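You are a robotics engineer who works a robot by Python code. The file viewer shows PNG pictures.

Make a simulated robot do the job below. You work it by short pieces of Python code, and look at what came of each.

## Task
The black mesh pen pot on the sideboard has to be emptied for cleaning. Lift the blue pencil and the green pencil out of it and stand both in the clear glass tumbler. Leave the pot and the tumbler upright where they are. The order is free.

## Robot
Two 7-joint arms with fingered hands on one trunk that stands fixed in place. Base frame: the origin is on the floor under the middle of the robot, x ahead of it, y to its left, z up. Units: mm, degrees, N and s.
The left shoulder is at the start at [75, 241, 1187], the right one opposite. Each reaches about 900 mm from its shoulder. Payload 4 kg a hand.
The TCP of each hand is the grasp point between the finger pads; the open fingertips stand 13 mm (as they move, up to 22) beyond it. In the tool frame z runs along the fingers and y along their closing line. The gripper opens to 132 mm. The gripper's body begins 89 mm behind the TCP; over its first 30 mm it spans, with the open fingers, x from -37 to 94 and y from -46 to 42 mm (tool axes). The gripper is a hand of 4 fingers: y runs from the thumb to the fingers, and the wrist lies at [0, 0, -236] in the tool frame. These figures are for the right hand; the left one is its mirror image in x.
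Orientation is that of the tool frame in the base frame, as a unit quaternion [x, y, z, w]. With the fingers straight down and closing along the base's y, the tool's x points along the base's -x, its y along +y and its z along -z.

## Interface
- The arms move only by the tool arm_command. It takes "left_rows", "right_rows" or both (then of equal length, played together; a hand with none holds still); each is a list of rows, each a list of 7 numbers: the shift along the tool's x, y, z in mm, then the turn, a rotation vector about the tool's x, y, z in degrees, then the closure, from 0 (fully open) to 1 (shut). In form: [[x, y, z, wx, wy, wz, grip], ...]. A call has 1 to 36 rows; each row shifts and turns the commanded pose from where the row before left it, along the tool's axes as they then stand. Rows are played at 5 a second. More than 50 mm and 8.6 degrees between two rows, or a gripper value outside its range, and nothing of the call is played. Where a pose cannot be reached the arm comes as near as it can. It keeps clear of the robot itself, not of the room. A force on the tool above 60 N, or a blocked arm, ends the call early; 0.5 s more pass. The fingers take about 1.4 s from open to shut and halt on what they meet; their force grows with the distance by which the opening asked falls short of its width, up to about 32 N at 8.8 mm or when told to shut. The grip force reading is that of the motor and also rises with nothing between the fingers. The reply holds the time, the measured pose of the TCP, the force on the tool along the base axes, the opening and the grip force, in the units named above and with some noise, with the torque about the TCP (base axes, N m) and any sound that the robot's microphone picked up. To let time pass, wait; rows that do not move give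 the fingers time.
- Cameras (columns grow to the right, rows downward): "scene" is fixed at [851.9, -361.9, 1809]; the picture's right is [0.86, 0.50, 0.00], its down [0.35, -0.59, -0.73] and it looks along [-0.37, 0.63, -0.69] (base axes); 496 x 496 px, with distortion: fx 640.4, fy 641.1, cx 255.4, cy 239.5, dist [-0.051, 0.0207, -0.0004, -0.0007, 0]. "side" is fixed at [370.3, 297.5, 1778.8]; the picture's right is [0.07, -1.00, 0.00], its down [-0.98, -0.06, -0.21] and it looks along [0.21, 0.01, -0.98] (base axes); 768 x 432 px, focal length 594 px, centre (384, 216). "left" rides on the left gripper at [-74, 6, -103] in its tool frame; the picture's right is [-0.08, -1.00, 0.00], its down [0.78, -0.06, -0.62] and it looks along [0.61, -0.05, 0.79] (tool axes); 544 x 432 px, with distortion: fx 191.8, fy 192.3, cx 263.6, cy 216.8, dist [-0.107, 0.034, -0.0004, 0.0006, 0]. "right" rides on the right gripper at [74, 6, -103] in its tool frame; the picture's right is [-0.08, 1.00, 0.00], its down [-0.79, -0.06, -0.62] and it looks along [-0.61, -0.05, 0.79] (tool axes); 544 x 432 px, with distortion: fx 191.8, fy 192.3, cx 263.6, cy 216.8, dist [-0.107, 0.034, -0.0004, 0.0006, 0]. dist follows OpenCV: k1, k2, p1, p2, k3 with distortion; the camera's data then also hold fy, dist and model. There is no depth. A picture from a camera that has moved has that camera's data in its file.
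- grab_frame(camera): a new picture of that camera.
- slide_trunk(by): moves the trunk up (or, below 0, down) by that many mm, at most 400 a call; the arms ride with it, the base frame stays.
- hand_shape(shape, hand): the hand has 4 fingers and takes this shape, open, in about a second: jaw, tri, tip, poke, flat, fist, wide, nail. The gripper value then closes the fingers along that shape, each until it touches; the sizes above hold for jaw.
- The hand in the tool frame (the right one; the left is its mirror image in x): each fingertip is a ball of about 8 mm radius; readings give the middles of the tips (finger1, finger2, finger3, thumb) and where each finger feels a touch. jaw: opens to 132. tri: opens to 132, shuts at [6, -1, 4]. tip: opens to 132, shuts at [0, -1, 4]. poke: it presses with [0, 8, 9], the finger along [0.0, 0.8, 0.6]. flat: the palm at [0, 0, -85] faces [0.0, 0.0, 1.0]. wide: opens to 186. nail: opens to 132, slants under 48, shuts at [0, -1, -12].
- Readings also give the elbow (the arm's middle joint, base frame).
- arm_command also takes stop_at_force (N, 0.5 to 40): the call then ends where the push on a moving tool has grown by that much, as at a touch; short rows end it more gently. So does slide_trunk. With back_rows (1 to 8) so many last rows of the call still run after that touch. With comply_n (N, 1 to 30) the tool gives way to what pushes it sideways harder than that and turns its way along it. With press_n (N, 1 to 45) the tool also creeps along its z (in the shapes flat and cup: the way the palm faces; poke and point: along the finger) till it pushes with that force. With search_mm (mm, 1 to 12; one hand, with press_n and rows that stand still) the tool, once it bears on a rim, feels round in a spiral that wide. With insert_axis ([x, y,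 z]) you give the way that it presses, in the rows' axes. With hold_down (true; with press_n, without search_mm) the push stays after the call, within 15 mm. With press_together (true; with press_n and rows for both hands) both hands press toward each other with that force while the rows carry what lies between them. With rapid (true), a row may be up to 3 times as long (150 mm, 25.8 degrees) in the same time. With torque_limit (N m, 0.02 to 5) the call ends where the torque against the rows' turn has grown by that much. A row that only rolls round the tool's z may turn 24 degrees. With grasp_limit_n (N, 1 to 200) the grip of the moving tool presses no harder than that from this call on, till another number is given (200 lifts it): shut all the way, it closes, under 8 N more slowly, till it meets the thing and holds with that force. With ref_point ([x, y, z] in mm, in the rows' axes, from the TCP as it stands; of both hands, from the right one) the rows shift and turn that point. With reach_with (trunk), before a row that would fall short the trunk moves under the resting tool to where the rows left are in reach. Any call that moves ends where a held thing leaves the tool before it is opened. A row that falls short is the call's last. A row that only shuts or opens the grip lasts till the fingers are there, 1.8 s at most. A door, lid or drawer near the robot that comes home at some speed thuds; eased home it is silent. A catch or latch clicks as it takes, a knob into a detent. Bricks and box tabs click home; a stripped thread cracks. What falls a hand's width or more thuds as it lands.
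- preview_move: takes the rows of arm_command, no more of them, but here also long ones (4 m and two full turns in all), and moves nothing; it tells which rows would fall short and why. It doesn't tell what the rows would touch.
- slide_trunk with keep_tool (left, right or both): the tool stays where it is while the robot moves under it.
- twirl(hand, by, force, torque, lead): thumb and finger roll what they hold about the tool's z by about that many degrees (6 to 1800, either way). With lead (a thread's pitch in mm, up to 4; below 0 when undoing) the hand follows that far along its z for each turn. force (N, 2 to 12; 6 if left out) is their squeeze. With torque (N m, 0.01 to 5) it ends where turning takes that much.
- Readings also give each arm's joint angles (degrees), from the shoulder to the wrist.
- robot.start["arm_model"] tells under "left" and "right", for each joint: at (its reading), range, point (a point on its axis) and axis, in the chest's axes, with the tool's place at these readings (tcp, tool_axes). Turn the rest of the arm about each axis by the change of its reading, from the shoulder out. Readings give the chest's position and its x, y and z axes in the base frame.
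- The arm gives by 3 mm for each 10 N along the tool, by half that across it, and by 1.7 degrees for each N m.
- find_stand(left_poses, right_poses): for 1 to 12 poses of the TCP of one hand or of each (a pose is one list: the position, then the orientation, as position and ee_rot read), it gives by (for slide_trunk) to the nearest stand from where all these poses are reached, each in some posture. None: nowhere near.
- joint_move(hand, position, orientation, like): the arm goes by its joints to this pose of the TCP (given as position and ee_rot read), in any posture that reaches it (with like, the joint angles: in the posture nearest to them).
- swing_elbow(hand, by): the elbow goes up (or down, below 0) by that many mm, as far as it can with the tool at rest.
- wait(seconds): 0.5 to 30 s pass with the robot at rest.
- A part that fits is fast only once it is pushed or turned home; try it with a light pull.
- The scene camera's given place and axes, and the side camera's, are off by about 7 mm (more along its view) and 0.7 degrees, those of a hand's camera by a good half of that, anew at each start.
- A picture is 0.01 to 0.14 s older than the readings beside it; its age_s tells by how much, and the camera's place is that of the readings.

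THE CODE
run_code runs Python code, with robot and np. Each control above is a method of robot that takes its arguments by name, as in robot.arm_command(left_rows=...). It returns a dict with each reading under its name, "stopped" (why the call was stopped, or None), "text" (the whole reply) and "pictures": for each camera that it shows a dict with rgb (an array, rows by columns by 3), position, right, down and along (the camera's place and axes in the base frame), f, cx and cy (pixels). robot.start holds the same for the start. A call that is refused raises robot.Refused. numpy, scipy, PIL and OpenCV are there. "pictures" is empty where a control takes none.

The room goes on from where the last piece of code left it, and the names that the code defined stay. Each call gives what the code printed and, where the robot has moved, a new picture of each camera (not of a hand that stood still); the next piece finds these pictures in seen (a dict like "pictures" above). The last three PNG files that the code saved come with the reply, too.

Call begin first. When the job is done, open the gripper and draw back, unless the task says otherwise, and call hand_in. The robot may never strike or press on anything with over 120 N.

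Request:
begin()

```text
The code runs in /workdir/runs/start0.
time: 0.0
left_position: [365.4, 506.4, 1174.5]
left_ee_rot: [0.0, 1.0, 0.0, 0.0]
left_wrist_force: [0.0, 0.1, -0.3]
left_torque: [0.04, 0.01, -0.02]
left_finger_gap: 131.7
left_finger_force: 0.1
left_shape: jaw
left_fingertips: [[-22.9, 74.0, 5.4], [-0.1, 73.5, 5.5], [23.1, 74.0, 4.7], [0.1, -76.6, 4.1]]
left_joint angles: [163.9, -4.7, -57.4, 104.6, 22.2, -68.6, 26.6]
left_elbow: [217.4, 239.2, 1498.5]
right_position: [459.0, 27.1, 1142.4]
right_ee_rot: [0.001, 1.0, 0.0, 0.0]
right_wrist_force: [-0.2, -0.9, -0.2]
right_torque: [0.01, 0.02, 0.03]
right_finger_gap: 132.0
right_finger_force: 0.1
right_shape: jaw
right_fingertips: [[22.5, 73.9, 5.5], [-0.2, 73.9, 5.9], [-23.4, 74.0, 5.1], [-0.1, -75.3, 4.2]]
right_joint angles: [155.7, -2.3, 47.0, 91.0, -21.7, -67.7, -37.9]
right_elbow: [261.3, -206.3, 1473.1]
trunk travel left (down, up): [-200.0, 151.0]
chest position: [55.8, 0.4, 1188.9]
chest axes: [[0.9952, -0.0002, -0.0977], [0.0002, 1.0, 0.0], [0.0977, 0.0, 0.9952]]
at 0 s; pictures: scene, right, left, side
```

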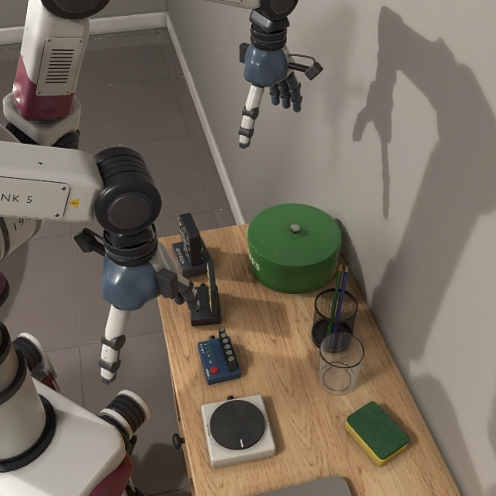

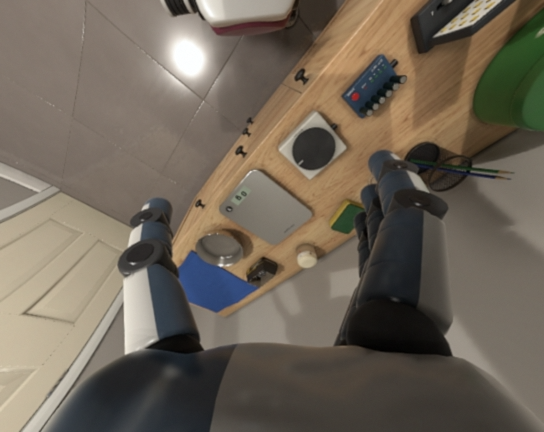

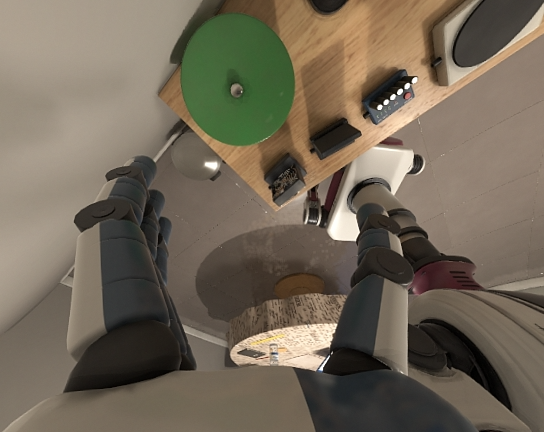

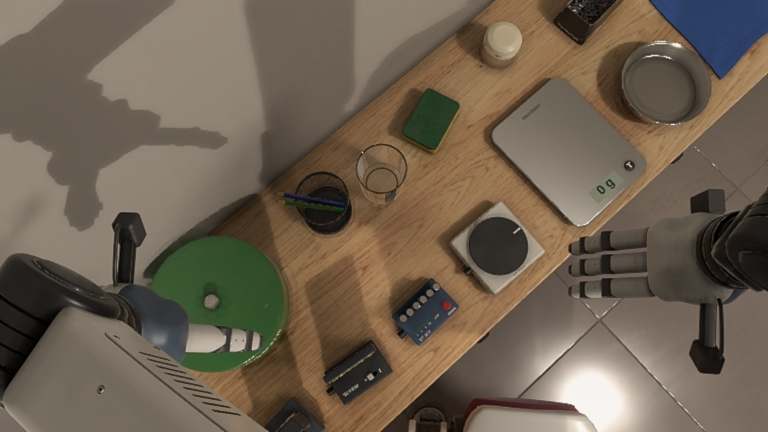

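```python
import numpy as np, cv2
from PIL import Image
print(robot.start.keys())
P=robot.start['pictures']
for k,v in P.items():
    print(k,{a:(b if a!='rgb' else b.shape) for a,b in v.items()})
print(robot.start['arm_model'])
def crop(pic,box,s,name):
    im=Image.fromarray(np.asarray(pic['rgb']).astype(np.uint8)).crop(box)
    im=im.resize((im.width*s,im.height*s),Image.BICUBIC); im.save(name)
crop(P['scene'],(290,240,400,410),6,'a.png')
crop(P['side'],(260,120,430,250),6,'b.png')
crop(P['right'],(380,110,540,220),6,'c.png')
```

```text
dict_keys(['stopped', 'text', 'time', 'left_position', 'left_ee_rot', 'left_wrist_force', 'left_torque', 'left_finger_gap', 'left_finger_force', 'left_shape', 'left_fingertips', 'left_joint angles', 'left_elbow', 'right_position', 'right_ee_rot', 'right_wrist_force', 'right_torque', 'right_finger_gap', 'right_finger_force', 'right_shape', 'right_fingertips', 'right_joint angles', 'right_elbow', 'trunk travel left (down, up)', 'chest position', 'chest axes', 'pictures', 'arm_model'])
scene {'position': array([ 851.9, -361.9, 1809. ]), 'right': array([0.8633, 0.5048, 0.    ]), 'down': array([ 0.347 , -0.5934, -0.7262]), 'along': array([-0.3666,  0.6269, -0.6874]), 'f': 640.4, 'cx': 255.4, 'cy': 239.5, 'fy': 641.1, 'dist': array([-0.051 ,  0.0207, -0.0004, -0.0007,  0.    ]), 'model': 'radial', 'age_s': 0.028, 'rgb': (496, 496, 3)}
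right {'position': array([ 384.8,   34.1, 1246. ]), 'right': array([7.900e-02, 9.969e-01, 5.000e-04]), 'down': array([ 0.7839, -0.0624,  0.6178]), 'along': array([ 0.6159, -0.0485, -0.7864]), 'f': 191.8, 'cx': 263.6, 'cy': 216.8, 'fy': 192.3, 'dist': array([-0.107 ,  0.034 , -0.0004,  0.0006,  0.    ]), 'model': 'radial', 'age_s': 0.045, 'rgb': (432, 544, 3)}
left {'position': array([ 436.9,  510.2, 1278.1]), 'right': array([ 7.72e-02, -9.97e-01, -4.00e-04]), 'down': array([-0.7847, -0.061 ,  0.6168]), 'along': array([-0.615 , -0.0473, -0.7872]), 'f': 191.8, 'cx': 263.6, 'cy': 216.8, 'fy': 192.3, 'dist': array([-0.107 ,  0.034 , -0.0004,  0.0006,  0.    ]), 'model': 'radial', 'age_s': 0.025, 'rgb': (432, 544, 3)}
side {'position': array([ 370.3,  297.5, 1778.8]), 'right': array([ 0.0656, -0.9978,  0.    ]), 'down': array([-0.9753, -0.0641, -0.2112]), 'along': array([ 0.2107,  0.0139, -0.9774]), 'f': 593.5, 'cx': 384.0, 'cy': 216.0, 'age_s': 0.048, 'rgb': (432, 768, 3)}
{'left': {'at': [163.93, -4.73, -57.35, 104.63, 22.23, -68.64, 26.58], 'range': [[-66.0, 170.0], [-23.0, 147.0], [-147.0, 147.0], [2.0, 144.0], [-164.0, 164.0], [-115.0, 115.0], [-172.0, 172.0]], 'point': [[20.0, 170.2, 0.0], [20.0, 241.2, 0.0], [48.4, 232.7, 98.6], [131.0, 238.4, 326.2], [189.0, 326.8, 321.1], [286.0, 506.2, 251.8], [291.4, 506.2, 197.0]], 'axis': [[0.0, -1.0, 0.0], [-0.9609, 0.0, 0.2768], [-0.2759, 0.0825, -0.9576], [-0.7968, 0.5376, 0.2759], [-0.4505, -0.8328, 0.3218], [0.8899, -0.4477, 0.0873], [-0.0977, 0.0, 0.9952]], 'slides': [False, False, False, False, False, False, False], 'tcp': [309.1, 506.2, 16.5], 'tool_axes': [[-0.9952, 0.0003, -0.0977], [0.0003, 1.0, 0.0], [0.0977, 0.0, -0.9952]]}, 'right': {'at': [155.71, -2.25, 46.96, 90.95, -21.67, -67.66, -37.87], 'range': [[-66.0, 170.0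], [-23.0, 147.0], [-147.0, 147.0], [2.0, 144.0], [-164.0, 164.0], [-115.0, 115.0], [-172.0, 172.0]], 'point': [[20.0, -170.2, 0.0], [20.0, -241.2, 0.0], [62.3, -237.1, 93.8], [179.6, -205.5, 303.2], [253.6, -129.9, 298.1], [383.6, 27.2, 228.7], [389.0, 27.2, 174.0]], 'axis': [[0.0, -1.0, 0.0], [0.9115, 0.0, -0.4114], [0.411, 0.0393, 0.9108], [-0.6772, 0.6819, 0.2762], [0.6033, 0.7296, -0.3221], [0.7849, -0.6147, 0.0778], [0.0987, 0.0001, -0.9951]], 'slides': [False, False, False, False, False, False, False], 'tcp': [406.9, 27.3, -6.4], 'tool_axes': [[-0.9951, 0.0011, -0.0987], [0.0011, 1.0, 0.0002], [0.0987, 0.0001, -0.9951]]}}
at 0 s; pictures: a.png, b.png, c.png
```

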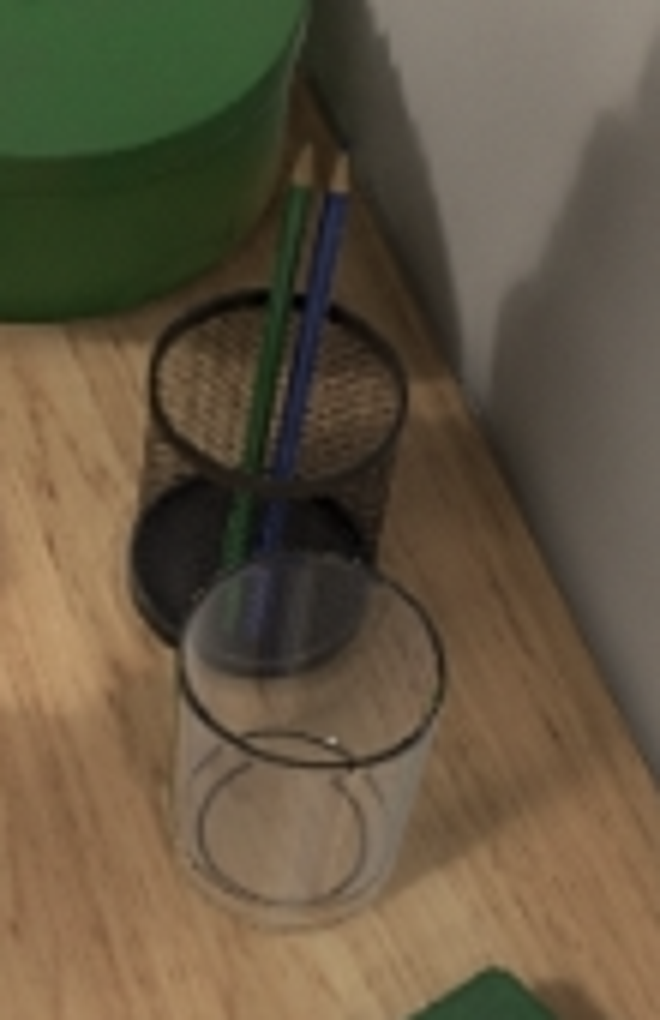

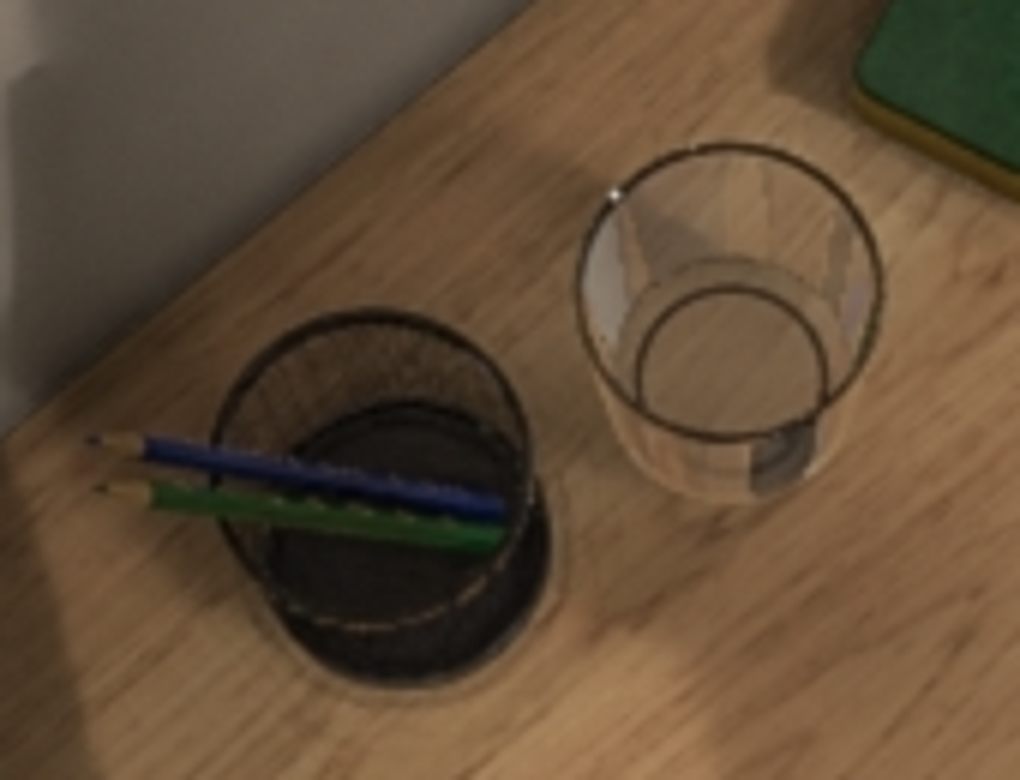

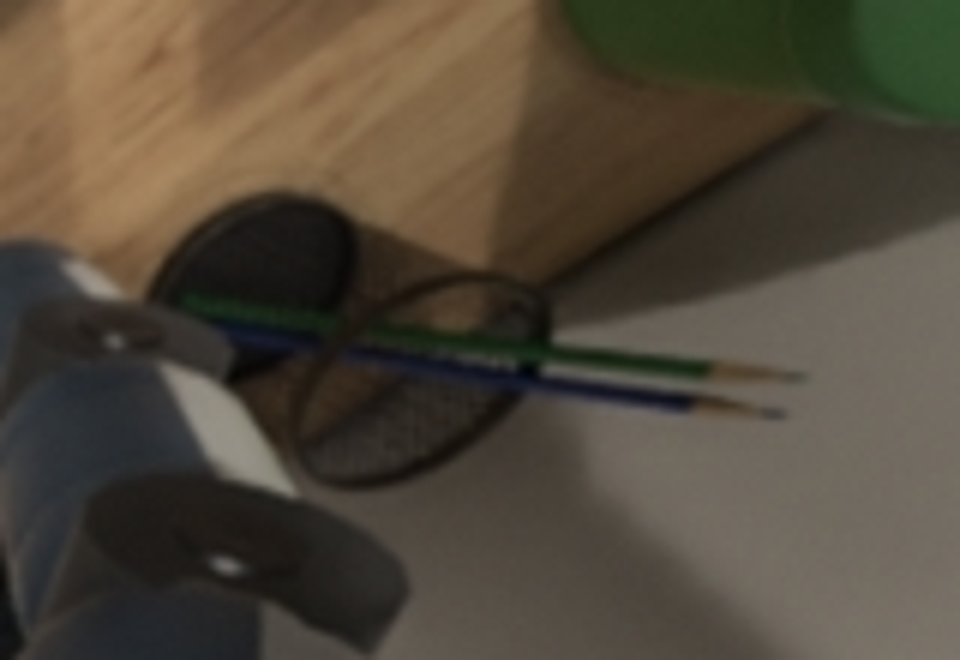

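```python
from scipy.spatial.transform import Rotation as Rot
from scipy.optimize import least_squares
np.set_printoptions(precision=1,suppress=True)
def Kd(p):
    K=np.array([[p['f'],0,p['cx']],[0,p.get('fy',p['f']),p['cy']],[0,0,1.]])
    return K,np.array(p.get('dist',np.zeros(5)),float)
def Rm(p): return np.array([p['right'],p['down'],p['along']],float)
def ray(p,uv):
    K,d=Kd(p)
    x=cv2.undistortPointsIter(np.array([[uv]],float),K,d,None,None,(3,100,1e-9))[0,0]
    v=Rm(p).T@np.array([x[0],x[1],1.]); return np.array(p['position'],float),v/np.linalg.norm(v)
def proj(p,X):
    K,d=Kd(p); X=np.atleast_2d(np.array(X,float))
    c=(X-np.array(p['position']))@Rm(p).T
    return cv2.projectPoints(c.reshape(-1,1,3),np.zeros(3),np.zeros(3),K,d)[0][:,0]
def tri(obs):
    A=np.zeros((3,3));b=np.zeros(3);rs=[]
    for p,uv in obs:
        o,v=ray(p,uv);M=np.eye(3)-np.outer(v,v);A+=M;b+=M@o;rs.append((o,M))
    X=np.linalg.solve(A,b)
    return X,np.array([np.linalg.norm(M@(X-o)) for o,M in rs])
def onz(p,uv,z):
    o,v=ray(p,uv);return o+v*(z-o[2])/v[2]
A=lambda x,y:(290+(x+.5)/6-.5,240+(y+.5)/6-.5)
B=lambda x,y:(260+(x+.5)/6-.5,120+(y+.5)/6-.5)
C=lambda x,y:(380+(x+.5)/6-.5,110+(y+.5)/6-.5)
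S,D,Rr=P['scene'],P['side'],P['right']
for n,a,b,c in [('gtip',(311,135),(90,489),(810,377)),('btip',(346,143),(84,440),(790,414)),('gcone',(300,185),(153,495),(710,370)),('bcone',(338,192),(145,448),(693,404)),('potrim',(279,391),(373,471),(420,380)),('potbase',(250,570),(405,548),(255,290))]:
    print(n,tri([(S,A(*a)),(D,B(*b))]),tri([(S,A(*a)),(D,B(*b)),(Rr,C(*c))]))
print('glassrim',tri([(S,A(313,659)),(D,B(730,291))]))
print('glassbase',tri([(S,A(282,830)),(D,B(732,380))]))
print('knob',tri([(S,(294.5,228)),(D,(211,301)),(P['left'],(236,90))]))
print('red',tri([(S,(214,370.5)),(D,(446.5,306)),(P['left'],(407,96)),(Rr,(355,97))]))
```

```text
gtip (array([561.5, 468.8, 933.2]), array([3.5, 3.5])) (array([559.1, 468.5, 941.4]), array([7.7, 3.3, 7.8]))
btip (array([573.2, 471.1, 933.7]), array([3.9, 3.9])) (array([570.7, 470.8, 942.4]), array([8.3, 3.6, 8.1]))
gcone (array([564. , 455.7, 922.8]), array([2.7, 2.7])) (array([561.4, 456.3, 929.5]), array([6.8, 3.3, 7.8]))
bcone (array([575.8, 458.9, 922.9]), array([2.7, 2.7])) (array([573.1, 459.5, 929.5]), array([6.8, 3.3, 7.9]))
potrim (array([583.3, 407. , 882.4]), array([2.7, 2.7])) (array([580.3, 409. , 888.8]), array([7.4, 3.9, 9.3]))
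potbase (array([582.6, 406.7, 791.5]), array([3.6, 3.6])) (array([580.3, 408.4, 799.9]), array([8.6, 3.5, 9.5]))
glassrim (array([637.3, 317.6, 882.1]), array([3.5, 3.5]))
glassbase (array([636.8, 317. , 794.2]), array([4.2, 4.2]))
knob (array([412.4, 558.2, 882.8]), array([1.6, 4.5, 3.4]))
red (array([433.7, 203.2, 820.9]), array([5.9, 3.1, 4.3, 6.9]))
at 0 s; pictures: none, as the robot has not moved
```

```python
for uv in [B(530,0),B(270,222),B(0,440),(490,3)]:
    print('back edge side',onz(D,uv,792))
for uv in [A(345,150),A(470,400),A(655,775),(458,490)]:
    print('back edge scene',onz(S,uv,792))
for uv in [(150,303),(285,303),(215,237),(215,371)]:
    print('tin',onz(D,uv,868))
for uv in [B(213,470),B(533,470),B(373,311),B(373,630)]: print('pot rim',onz(D,uv,886))
for uv in [B(577,291),B(884,291),B(730,143),B(730,440)]: print('glass rim',onz(D,uv,886))
r=robot.hand_shape(shape='tip',hand='left')
print(r['text'])
r=robot.arm_command(left_rows=[[0,0,0,0,0,0,0.75]])
print(r['text'])
```

```text
back edge side [752.4 386.4 792. ]
back edge side [679.4 456.2 792. ]
back edge side [609.4 527.2 792. ]
back edge side [996.8 142.8 792. ]
back edge scene [526.2 598.5 792. ]
back edge scene [614.3 509.4 792. ]
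back edge scene [727.6 393.9 792. ]
back edge scene [901.5 215.9 792. ]
tin [408.1 656.9 868. ]
tin [421.6 451.9 868. ]
tin [516. 571. 868.]
tin [315.  545.6 868. ]
pot rim [582.3 449.5 886. ]
pot rim [587.7 367.1 886. ]
pot rim [627.6 412.1 886. ]
pot rim [543.1 404.6 886. ]
glass rim [636.5 359.4 886. ]
glass rim [641.7 279.4 886. ]
glass rim [679.6 322.2 886. ]
glass rim [599.1 316.9 886. ]
time: 0.9
left_position: [365.3, 506.4, 1174.5]
left_ee_rot: [0.0, 1.0, 0.0, 0.0]
left_wrist_force: [0.5, 0.3, 0.1]
left_torque: [-0.03, 0.01, -0.01]
left_finger_gap: 131.8
left_finger_force: 0.0
left_shape: tip
left_fingertips: [[-22.9, 100.4, -9.0], [-0.1, 73.5, 5.5], [22.8, 99.9, -10.4], [0.1, -75.6, 3.0]]
left_joint angles: [163.9, -4.7, -57.4, 104.6, 22.2, -68.6, 26.6]
left_elbow: [217.4, 239.2, 1498.5]
right_position: [459.0, 27.2, 1142.4]
right_ee_rot: [0.001, 1.0, 0.0, 0.0]
right_wrist_force: [0.3, -0.1, -1.0]
right_torque: [0.01, 0.0, -0.02]
right_finger_gap: 132.0
right_finger_force: 0.0
right_shape: jaw
right_fingertips: [[22.5, 73.9, 5.5], [-0.2, 73.9, 5.9], [-23.4, 74.0, 5.1], [-0.1, -75.3, 4.2]]
right_joint angles: [155.7, -2.3, 47.0, 91.0, -21.7, -67.7, -37.9]
right_elbow: [265.5, -206.4, 1473.2]
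trunk travel left (down, up): [-200.0, 151.0]
chest position: [55.8, 0.4, 1188.9]
chest axes: [[0.9952, 0.0, -0.0977], [0.0, 1.0, 0.0], [0.0977, 0.0, 0.9952]]
time: 3.4
left_position: [365.3, 506.4, 1174.5]
left_ee_rot: [0.0, 1.0, 0.0, 0.0]
left_wrist_force: [0.5, -1.3, -0.6]
left_mean force: [-0.1, -0.12, 0.15]
left_torque: [0.0, 0.02, 0.01]
left_finger_gap: 33.0
left_finger_force: 0.3
left_shape: tip
left_fingertips: [[-23.3, 102.7, -11.3], [0.3, 23.2, 4.6], [22.8, 102.2, -10.9], [0.0, -25.9, 2.6]]
left_joint angles: [163.9, -4.7, -57.4, 104.6, 22.2, -68.6, 26.6]
left_elbow: [217.4, 239.2, 1498.5]
right_position: [459.0, 27.2, 1142.4]
right_ee_rot: [0.001, 1.0, 0.0, 0.0]
right_wrist_force: [0.5, 0.5, 0.3]
right_mean force: [0.13, -0.01, -0.09]
right_torque: [0.0, -0.03, 0.02]
right_finger_gap: 132.0
right_finger_force: 0.1
right_shape: jaw
right_fingertips: [[22.5, 73.9, 5.5], [-0.2, 73.9, 5.9], [-23.4, 74.0, 5.1], [-0.1, -75.3, 4.2]]
right_joint angles: [155.7, -2.3, 47.0, 91.0, -21.7, -67.7, -37.9]
right_elbow: [265.5, -206.4, 1473.2]
left joints allow a turn about the tool's z of: [200.0, -180.0]
trunk travel left (down, up): [-200.0, 151.0]
chest position: [55.8, 0.4, 1188.9]
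chest axes: [[0.9952, 0.0, -0.0977], [0.0, 1.0, 0.0], [0.0977, 0.0, 0.9952]]
at 3 s; pictures: scene, left, side
```

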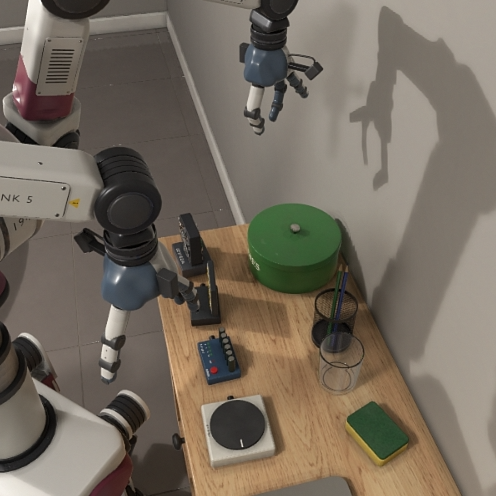

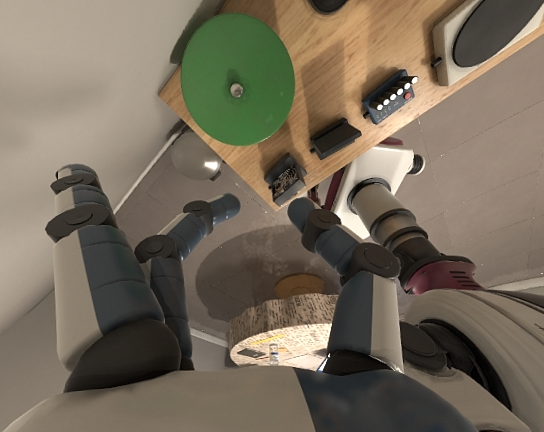

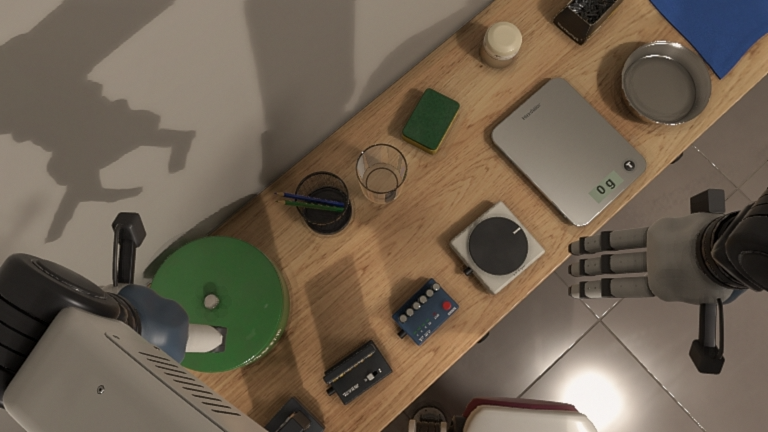

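```python
def big(pic,box,s):
    im=Image.fromarray(np.asarray(pic['rgb']).astype(np.uint8)).crop(box)
    return im.resize((im.width*s,im.height*s),Image.BICUBIC)
cal=[]
r=robot.arm_command(left_rows=[[0,0,0,0,0,0,0.92]])
print(r['left_fingertips'],r['left_finger_gap'],r['pictures'].keys())
g=robot.grab_frame(camera='left'); print(g.keys())
big(g['pictures']['left'],(130,140,410,330),4).save('a.png')
robot.hand_shape(shape='jaw',hand='left')
r=robot.arm_command(left_rows=[[0,0,0,0,0,0,0.92]])
print(r['left_fingertips'],r['left_finger_gap'])
g=robot.grab_frame(camera='left')
big(g['pictures']['left'],(130,140,410,330),4).save('b.png')
g=robot.grab_frame(camera='scene')
big(g['pictures']['scene'],(220,20,340,160),6).save('c.png')
```

```text
[[-23.2, 101.6, -11.8], [-0.1, 13.1, 4.5], [23.1, 102.0, -11.7], [0.0, -13.6, 2.8]] 10.4 dict_keys([])
dict_keys(['stopped', 'text', 'taken', 'pictures'])
[[-22.8, 13.2, 4.8], [-0.5, 13.0, 4.9], [22.8, 12.4, 5.2], [0.5, -13.6, 2.5]] 10.5
at 9 s; pictures: scene, left, side, a.png, b.png, c.png
```

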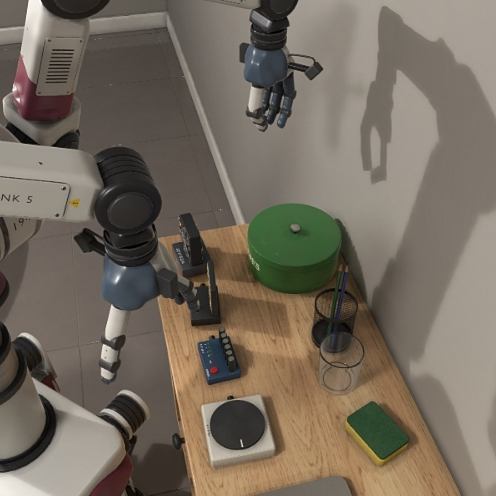

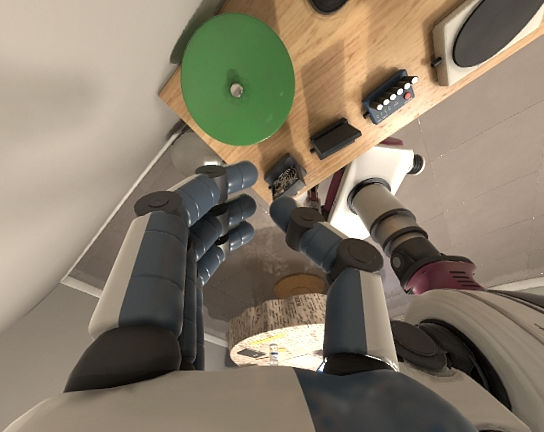

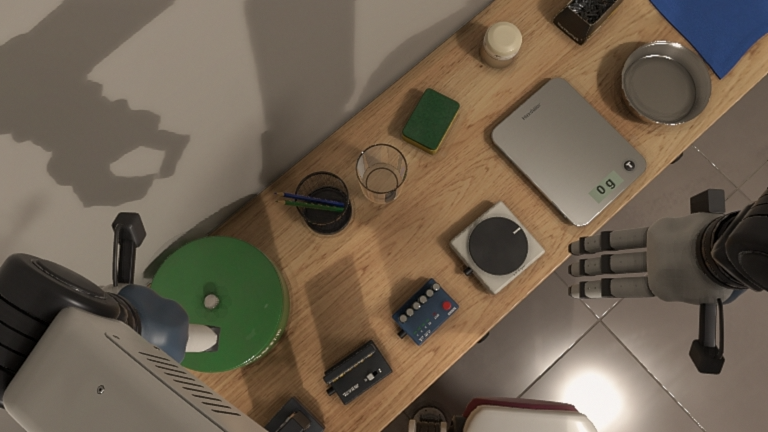

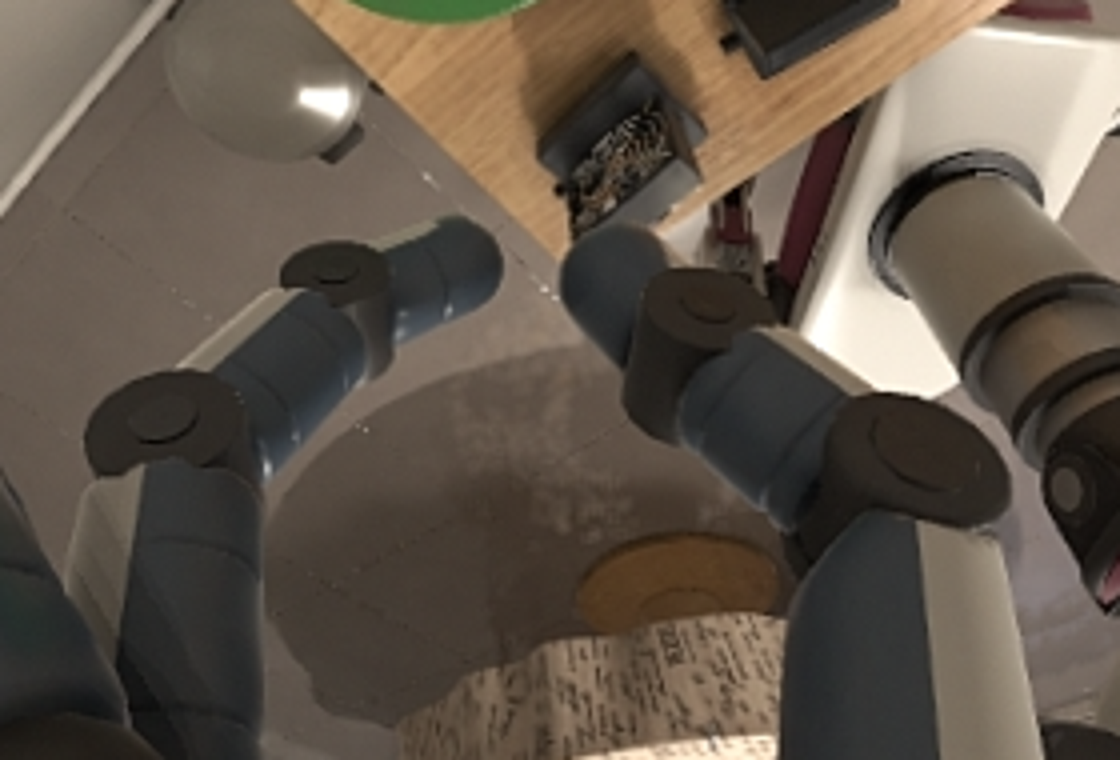

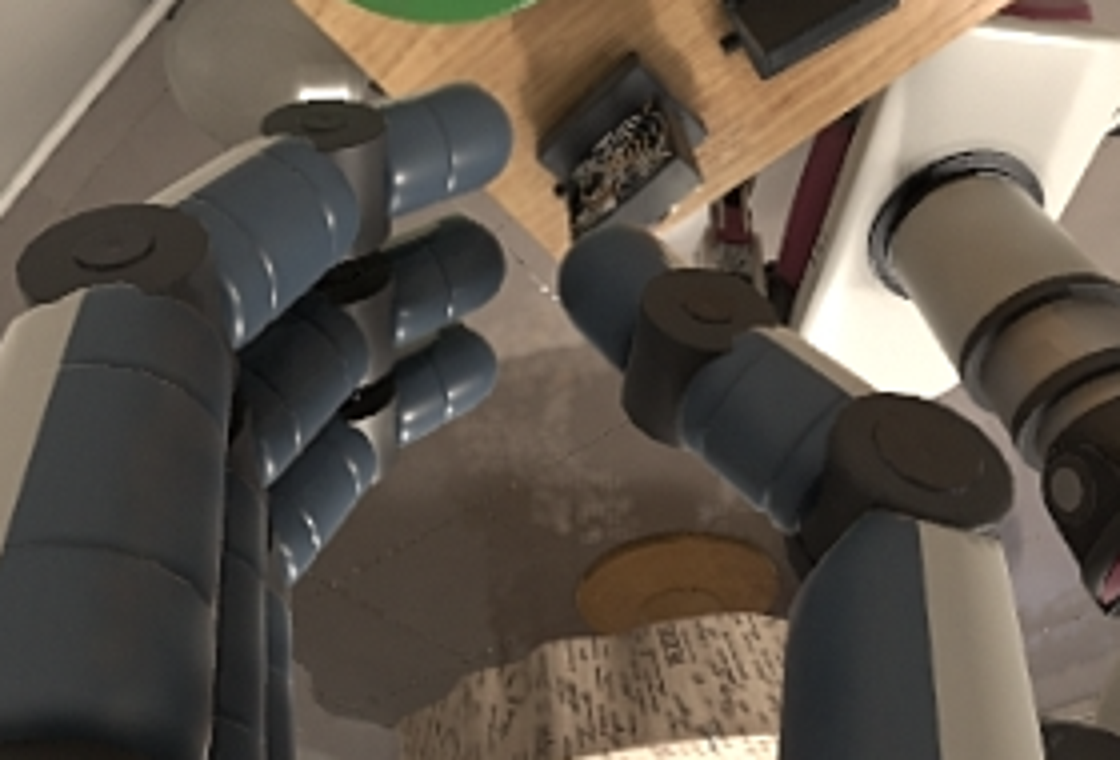

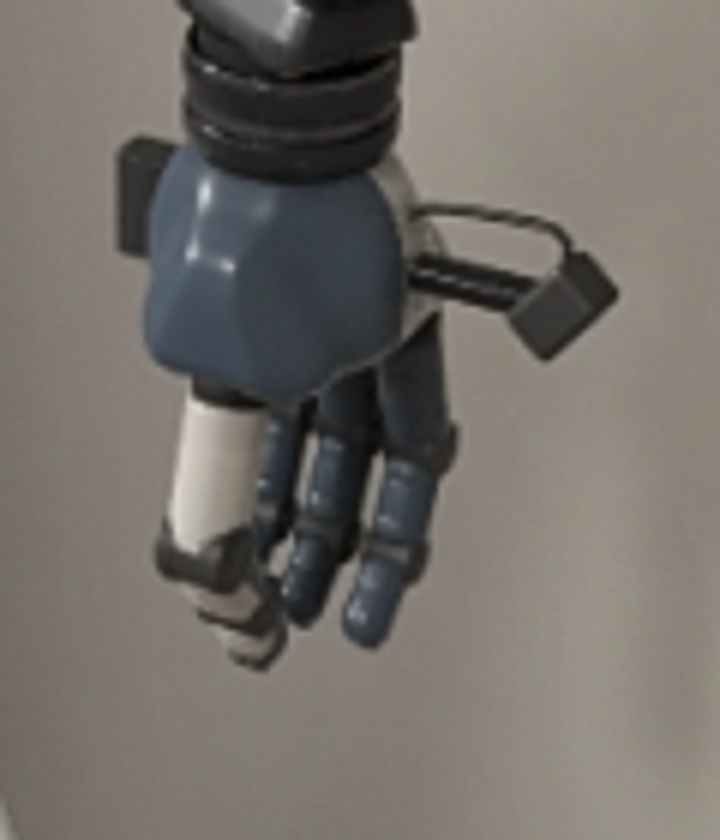

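```python
last=r
def pose(r,h='left'): return np.array(r[h+'_position'],float),Rot.from_quat(r[h+'_ee_rot'])
def unit(v): v=np.array(v,float); return v/np.linalg.norm(v)
def mkrows(p0,R0,p1,R1,grip,mm=30,deg=6,ease=True):
    rv=(R0.inv()*R1).as_rotvec()
    n=int(max(1,np.ceil(np.linalg.norm(p1-p0)/mm),np.ceil(np.degrees(np.linalg.norm(rv))/deg)))
    rows=[];R=R0
    for i in range(n):
        rows.append(list(R.inv().apply((p1-p0)/n))+list(np.degrees(rv/n))+[grip])
        R=R*Rot.from_rotvec(rv/n)
    return [[float(x) for x in w] for w in rows]
def brief(r):
    print('stopped',r['stopped'],'t',r['time'],'pos',r['left_position'],'rot',r['left_ee_rot'],'F',r['left_wrist_force'],'gap',r['left_finger_gap'],'gf',r['left_finger_force'])
    print('  joints',r['left_joint angles'],'elbow',r['left_elbow'],'tips',r['left_fingertips'])
    for l in r['text'].split('\n'):
        if any(w in l for w in ['touch','sound','hear','short','feel']): print('  ',l)
GRIP=0.92
def go(p1,R1=None,grip=None,mm=30,deg=6,quiet=False,**kw):
    global last,GRIP
    if grip is not None: GRIP=grip
    p0,R0=pose(last)
    if R1 is None: R1=R0
    rows=mkrows(p0,R0,np.array(p1,float),R1,GRIP,mm,deg)
    for i in range(0,len(rows),36):
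        last=robot.arm_command(left_rows=rows[i:i+36],**kw)
        if last['stopped']: break
    if not quiet or last['stopped']: brief(last)
    return last
def graspR(u,e1,a,b=0):
    u=unit(u);e1=unit(e1-u*(u@e1));e2=np.cross(e1,-u)
    z=np.cos(np.radians(a))*e1+np.sin(np.radians(a))*e2
    x=-u;y=np.cross(z,x)
    return Rot.from_matrix(np.c_[x,y,z])*Rot.from_euler('y',b,degrees=True)
u0=unit([-0.1,0.56,0.82]);G0=np.array([565,450,915.])
p0,R0=pose(last)
for a in (20,30,40):
    Rg=graspR(u0,np.array([1.,0,0]),a)
    print(a,Rg.as_matrix().T*100)
    pre=G0-Rg.apply([0,0,60])+[0,0,80]
    rows=mkrows(p0,R0,pre,Rg,0.8,50,8)+mkrows(pre,Rg,G0,Rg,0.8,50,8)
    print(len(rows),robot.preview_move(left_rows=rows)['text'])
```

```text
20 [[ 10.  -56.1 -82.2]
 [-34.   75.7 -55.8]
 [ 93.5  33.6 -11.5]]
16 left hand would fall short: row 10, 11, 12, 13 (row 10: joint 4 at its end (1 is at the shoulder); short by 18.0 mm and 8.0 degrees; another posture of the arm reaches the last pose; with reach_with the robot looks for a place from which the rows are in reach)
left fingertips at the last pose, as now bent (base frame): [[562.0, 474.0, 927.0], [565.0, 461.0, 908.0], [567.0, 449.0, 889.0], [572.0, 440.0, 923.0]]
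30 [[ 10.  -56.1 -82.2]
 [-49.7  68.7 -53. ]
 [ 86.2  46.2 -21. ]]
15 left hand would fall short: row 8, 9, 10, 11, 12 (row 8: joint 4 at its end (1 is at the shoulder); short by 4.0 mm and 2.0 degrees; another posture of the arm reaches the last pose; with reach_with the robot looks for a place from which the rows are in reach)
left fingertips at the last pose, as now bent (base frame): [[560.0, 474.0, 927.0], [562.0, 461.0, 908.0], [565.0, 448.0, 889.0], [574.0, 442.0, 922.0]]
40 [[ 10.  -56.1 -82.2]
 [-64.   59.6 -48.5]
 [ 76.2  57.4 -29.9]]
15 left hand would fall short: row 9, 10, 11, 12 (row 9: joint 4 at its end (1 is at the shoulder); short by 17.0 mm and 7.0 degrees; another posture of the arm reaches the last pose; with reach_with the robot looks for a place from which the rows are in reach)
left fingertips at the last pose, as now bent (base frame): [[557.0, 473.0, 926.0], [560.0, 461.0, 907.0], [562.0, 448.0, 889.0], [575.0, 443.0, 921.0]]
at 9 s; pictures: scene, side
```

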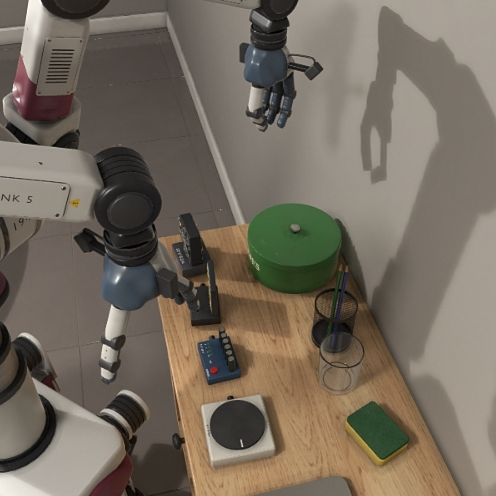

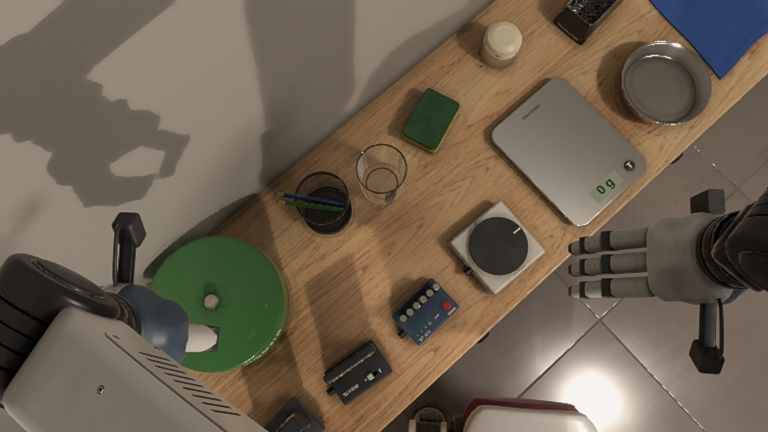

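```python
AM=robot.start['arm_model']['left']
def fk(q,cp,cax):
    R=np.eye(3);t=np.zeros(3);pts=[]
    for i in range(7):
        p=np.array(AM['point'][i]);a=unit(AM['axis'][i])
        pts.append(R@p+t)
        Ri=Rot.from_rotvec(a*np.radians(q[i]-AM['at'][i])).as_matrix()
        t=R@(p-Ri@p)+t;R=R@Ri
    Cx=np.array(cax).T
    pos=Cx@(R@np.array(AM['tcp'])+t)+cp
    Rt=Cx@R@np.array(AM['tool_axes']).T
    return pos,Rt,np.array([Cx@p+cp for p in pts])
lo,hi=np.array(AM['range']).T
def ik(p,R,q0,cp,cax,w=0.02):
    def f(q):
        pp,RR,_=fk(q,cp,cax)
        return np.r_[pp-p,np.degrees(Rot.from_matrix(R.as_matrix().T@RR).as_rotvec())*4,w*(q-q0)]
    s=least_squares(f,np.clip(q0,lo+1,hi-1),bounds=(lo,hi))
    return s.x,np.linalg.norm(s.fun[:6])
cp=np.array(last['chest position']);cax=last['chest axes']
print(fk(np.array(last['left_joint angles']),cp,cax))
rng=np.random.default_rng(0)
Rg=graspR(u0,np.array([1.,0,0]),30)
for dz in (0,150):
    print('dz',dz)
    for k in range(14):
        q0=lo+(hi-lo)*rng.uniform(.15,.85,7) if k else np.array(last['left_joint angles'])
        q,e=ik(G0,Rg,q0,cp+[0,0,dz],cax)
        if e<1: print(q,fk(q,cp+[0,0,dz],cax)[2][3])
for n,a,b in [('dev1',(210,263),(381,352)),('dev2',(189,214),(290,405))]:
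    print(n,tri([(S,a),(D,b)]))
```

```text
(array([ 364.9,  507.2, 1175.1]), array([[-1., -0., -0.],
       [-0.,  1.,  0.],
       [ 0.,  0., -1.]]), array([[  75.7,  170.6, 1186.9],
       [  75.7,  241.6, 1186.9],
       [ 113.7,  233.2, 1282.3],
       [ 218.2,  239. , 1500.7],
       [ 275.3,  327.4, 1489.9],
       [ 364.9,  506.9, 1411.5],
       [ 364.9,  507. , 1356.5]]))
dz 0
[118.5  30.2   0.5 121.7   2.7  89.8 111.3] [ 361.   413.9 1274.5]
[118.5  29.7   0.2 121.7   2.9  89.7 111.8] [ 362.3  411.5 1275. ]
[ 114.5    2.5  -16.7  121.7 -164.   -84.8  -39.1] [ 409.3  265.1 1270.1]
[ 114.5    2.5  -16.7  121.7 -164.   -84.8  -39. ] [ 409.3  265.1 1270.1]
[ 65.4  72.5  81.2 121.7 -20.9  80.4  57.4] [ 187.3  559.9 1116.5]
[ 78.7  71.3  65.7 121.7 -19.4  82.   61.8] [ 202.7  557.7 1135.3]
[ 23.6  68.4 130.  121.7 -25.1  74.5  43. ] [ 140.   552.2 1052.2]
[ 114.5    2.4  -16.7  121.7 -164.   -84.8  -39. ] [ 409.3  264.9 1270.1]
[ 114.5    2.4  -16.7  121.7 -164.   -84.8  -39. ] [ 409.3  265.  1270. ]
[  87.2   69.7   55.6  121.7  161.9  -83.2 -114.8] [ 214.5  554.7 1149.1]
[  97.8   66.2   42.4  121.7  164.   -84.8 -109.4] [ 233.8  547.3 1170.6]
[ 72.1  72.   73.5 121.7 -20.2  81.2  59.5] [ 194.7  559.1 1125.7]
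dz 150
[ 90.9  12.9  -4.3  98.   14.1  88.7 131.2] [ 406.1  320.6 1279.2]
[ 76.5  49.6  42.2  98.  -19.4  86.6  89.7] [ 293.3  489.7 1237.7]
[  27.3   56.9  111.5   97.9  139.9  -70.5 -118.4] [ 164.1  513.8 1145. ]
[ 80.5  46.3  35.2  97.9 164.  -88.  -85.9] [ 310.5  477.5 1247.6]
[  74.6  -23.   -45.3   97.9 -137.9  -67.9  -10.7] [ 370.8  127.4 1200.6]
[ 90.1   7.1  -9.8  97.9  18.9  86.9 137.3] [ 411.3  288.9 1274.7]
[ 53.3  57.9  76.2  98.  -31.3  79.3  74.2] [ 224.3  516.6 1192. ]
[  39.4   58.4   95.    97.9  143.8  -74.9 -112.6] [ 192.1  518.2 1167.7]
[ 27.6  57.  111.   98.  -40.   70.6  61.7] [ 164.9  514.  1145.6]
[ 85.9  39.2  23.8  98.   -9.1  89.9 102.6] [ 340.9  448.9 1263.4]
[ 48.1  58.4  83.2  98.  -33.2  77.7  71.5] [ 212.   518.  1182.9]
dev1 (array([362.9, 302.9, 972.7]), array([3.5, 3.5]))
dev2 (array([272.6, 402.9, 978.8]), array([17., 17.]))
at 9 s; pictures: none, as the robot has not moved
```

```python
big(P['scene'],(160,200,260,340),7).save('a.png')
big(P['side'],(250,320,410,432),6).save('b.png')
big(P['left'],(250,100,380,220),7).save('c.png')
```

```text
at 9 s; pictures: a.png, b.png, c.png
```

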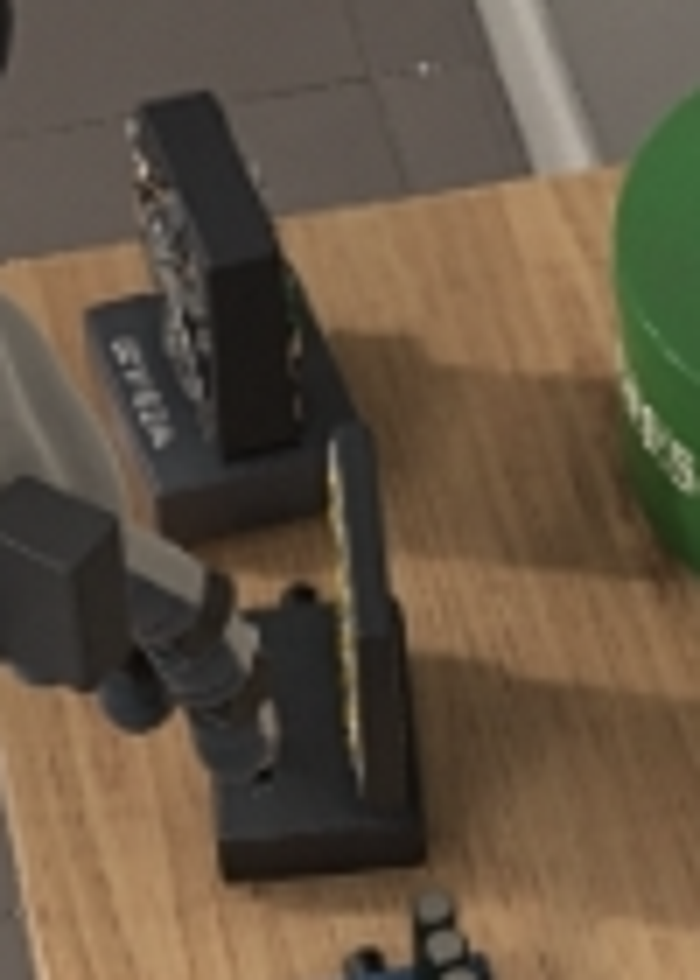

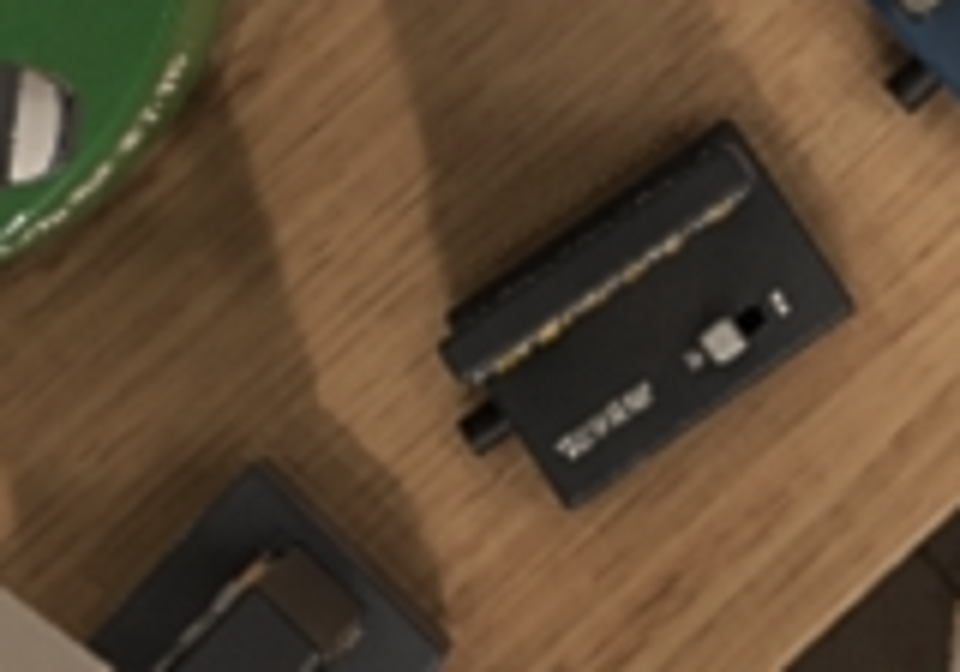

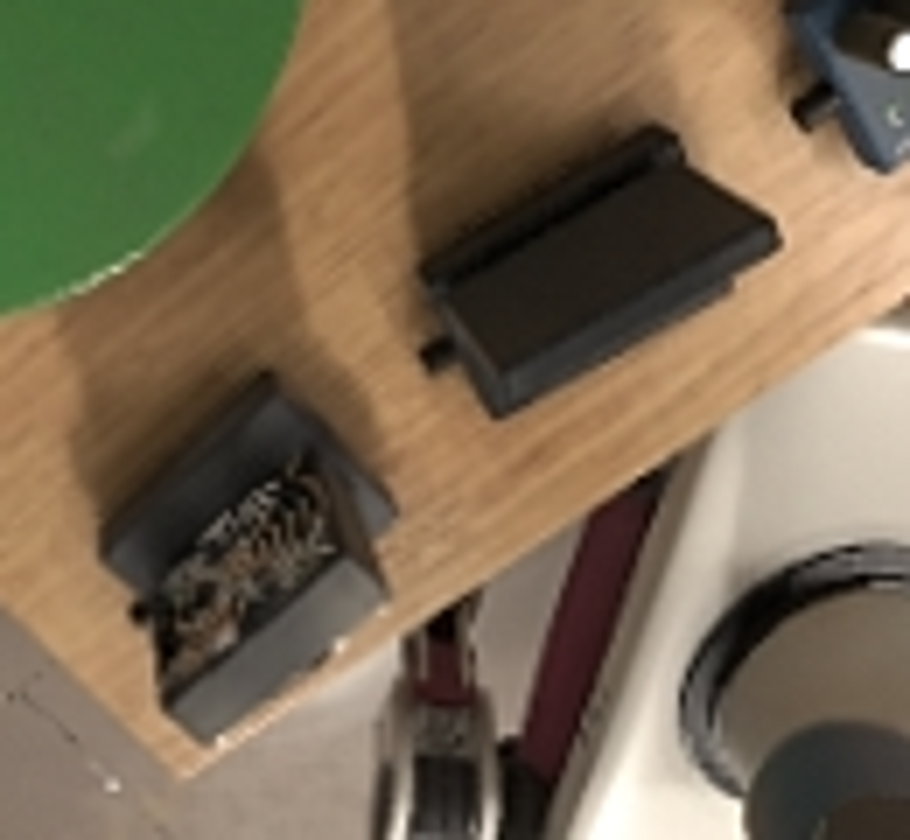

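```python
def cm(box,s): return lambda x,y:(box[0]+(x+.5)/s-.5,box[1]+(y+.5)/s-.5)
a_=cm((160,200),7);b_=cm((250,320),6);c_=cm((250,100),7);L0=P['left']
print('panel near',tri([(S,a_(375,635)),(D,b_(735,165)),(L0,c_(775,232))]))
print('panel far',tri([(S,a_(350,430)),(D,b_(458,365)),(L0,c_(497,398))]))
print('fan near',tri([(S,a_(245,262)),(D,b_(285,620)),(L0,c_(363,578))]))
print('fan far',tri([(S,a_(175,100)),(L0,c_(190,725))]))
last=robot.slide_trunk(by=150); brief(last); print(last['text'])
```

```text
panel near (array([362.2, 313.6, 890.2]), array([1.4, 3. , 3.7]))
panel far (array([309.1, 379. , 887.3]), array([2.8, 4.5, 7.1]))
fan near (array([251.2, 412.1, 900.6]), array([3.1, 3. , 5.6]))
fan far (array([190.4, 460.2, 901.1]), array([4., 4.]))
stopped None t 11.2 pos [364.5, 506.1, 1324.7] rot [0.0, 1.0, -0.001, -0.002] F [0.2, -0.3, -0.3] gap 10.6 gf 0.2
  joints [160.9, 0.1, -49.7, 100.7, 15.6, -67.5, 35.8] elbow [182.7, 265.7, 1656.4] tips [[-22.8, 13.2, 4.8], [-0.5, 13.0, 4.9], [22.8, 12.4, 5.2], [-0.2, -15.1, 3.2]]
time: 11.2
left_position: [364.5, 506.1, 1324.7]
left_ee_rot: [0.0, 1.0, -0.001, -0.002]
left_wrist_force: [0.2, -0.3, -0.3]
left_torque: [0.0, 0.03, 0.01]
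left_finger_gap: 10.6
left_finger_force: 0.2
left_shape: jaw
left_fingertips: [[-22.8, 13.2, 4.8], [-0.5, 13.0, 4.9], [22.8, 12.4, 5.2], [-0.2, -15.1, 3.2]]
left_joint angles: [160.9, 0.1, -49.7, 100.7, 15.6, -67.5, 35.8]
left_elbow: [182.7, 265.7, 1656.4]
right_position: [460.7, 26.4, 1290.1]
right_ee_rot: [0.001, 1.0, 0.0, -0.001]
right_wrist_force: [0.1, 1.1, -0.1]
right_torque: [0.02, 0.02, 0.0]
right_finger_gap: 132.0
right_finger_force: 0.0
right_shape: jaw
right_fingertips: [[22.5, 73.9, 5.5], [-0.2, 73.9, 5.9], [-23.4, 74.0, 5.1], [-0.1, -75.3, 4.2]]
right_joint angles: [149.7, -5.9, 41.7, 86.0, -16.9, -67.9, -43.9]
right_elbow: [241.9, -188.4, 1620.2]
trunk travel left (down, up): [-350.0, 1.0]
chest position: [30.8, -0.4, 1337.5]
chest axes: [[1.0, 0.0, -0.0011], [0.0, 1.0, -0.0001], [0.0011, 0.0001, 1.0]]
at 11 s; pictures: scene, right, left, side
```

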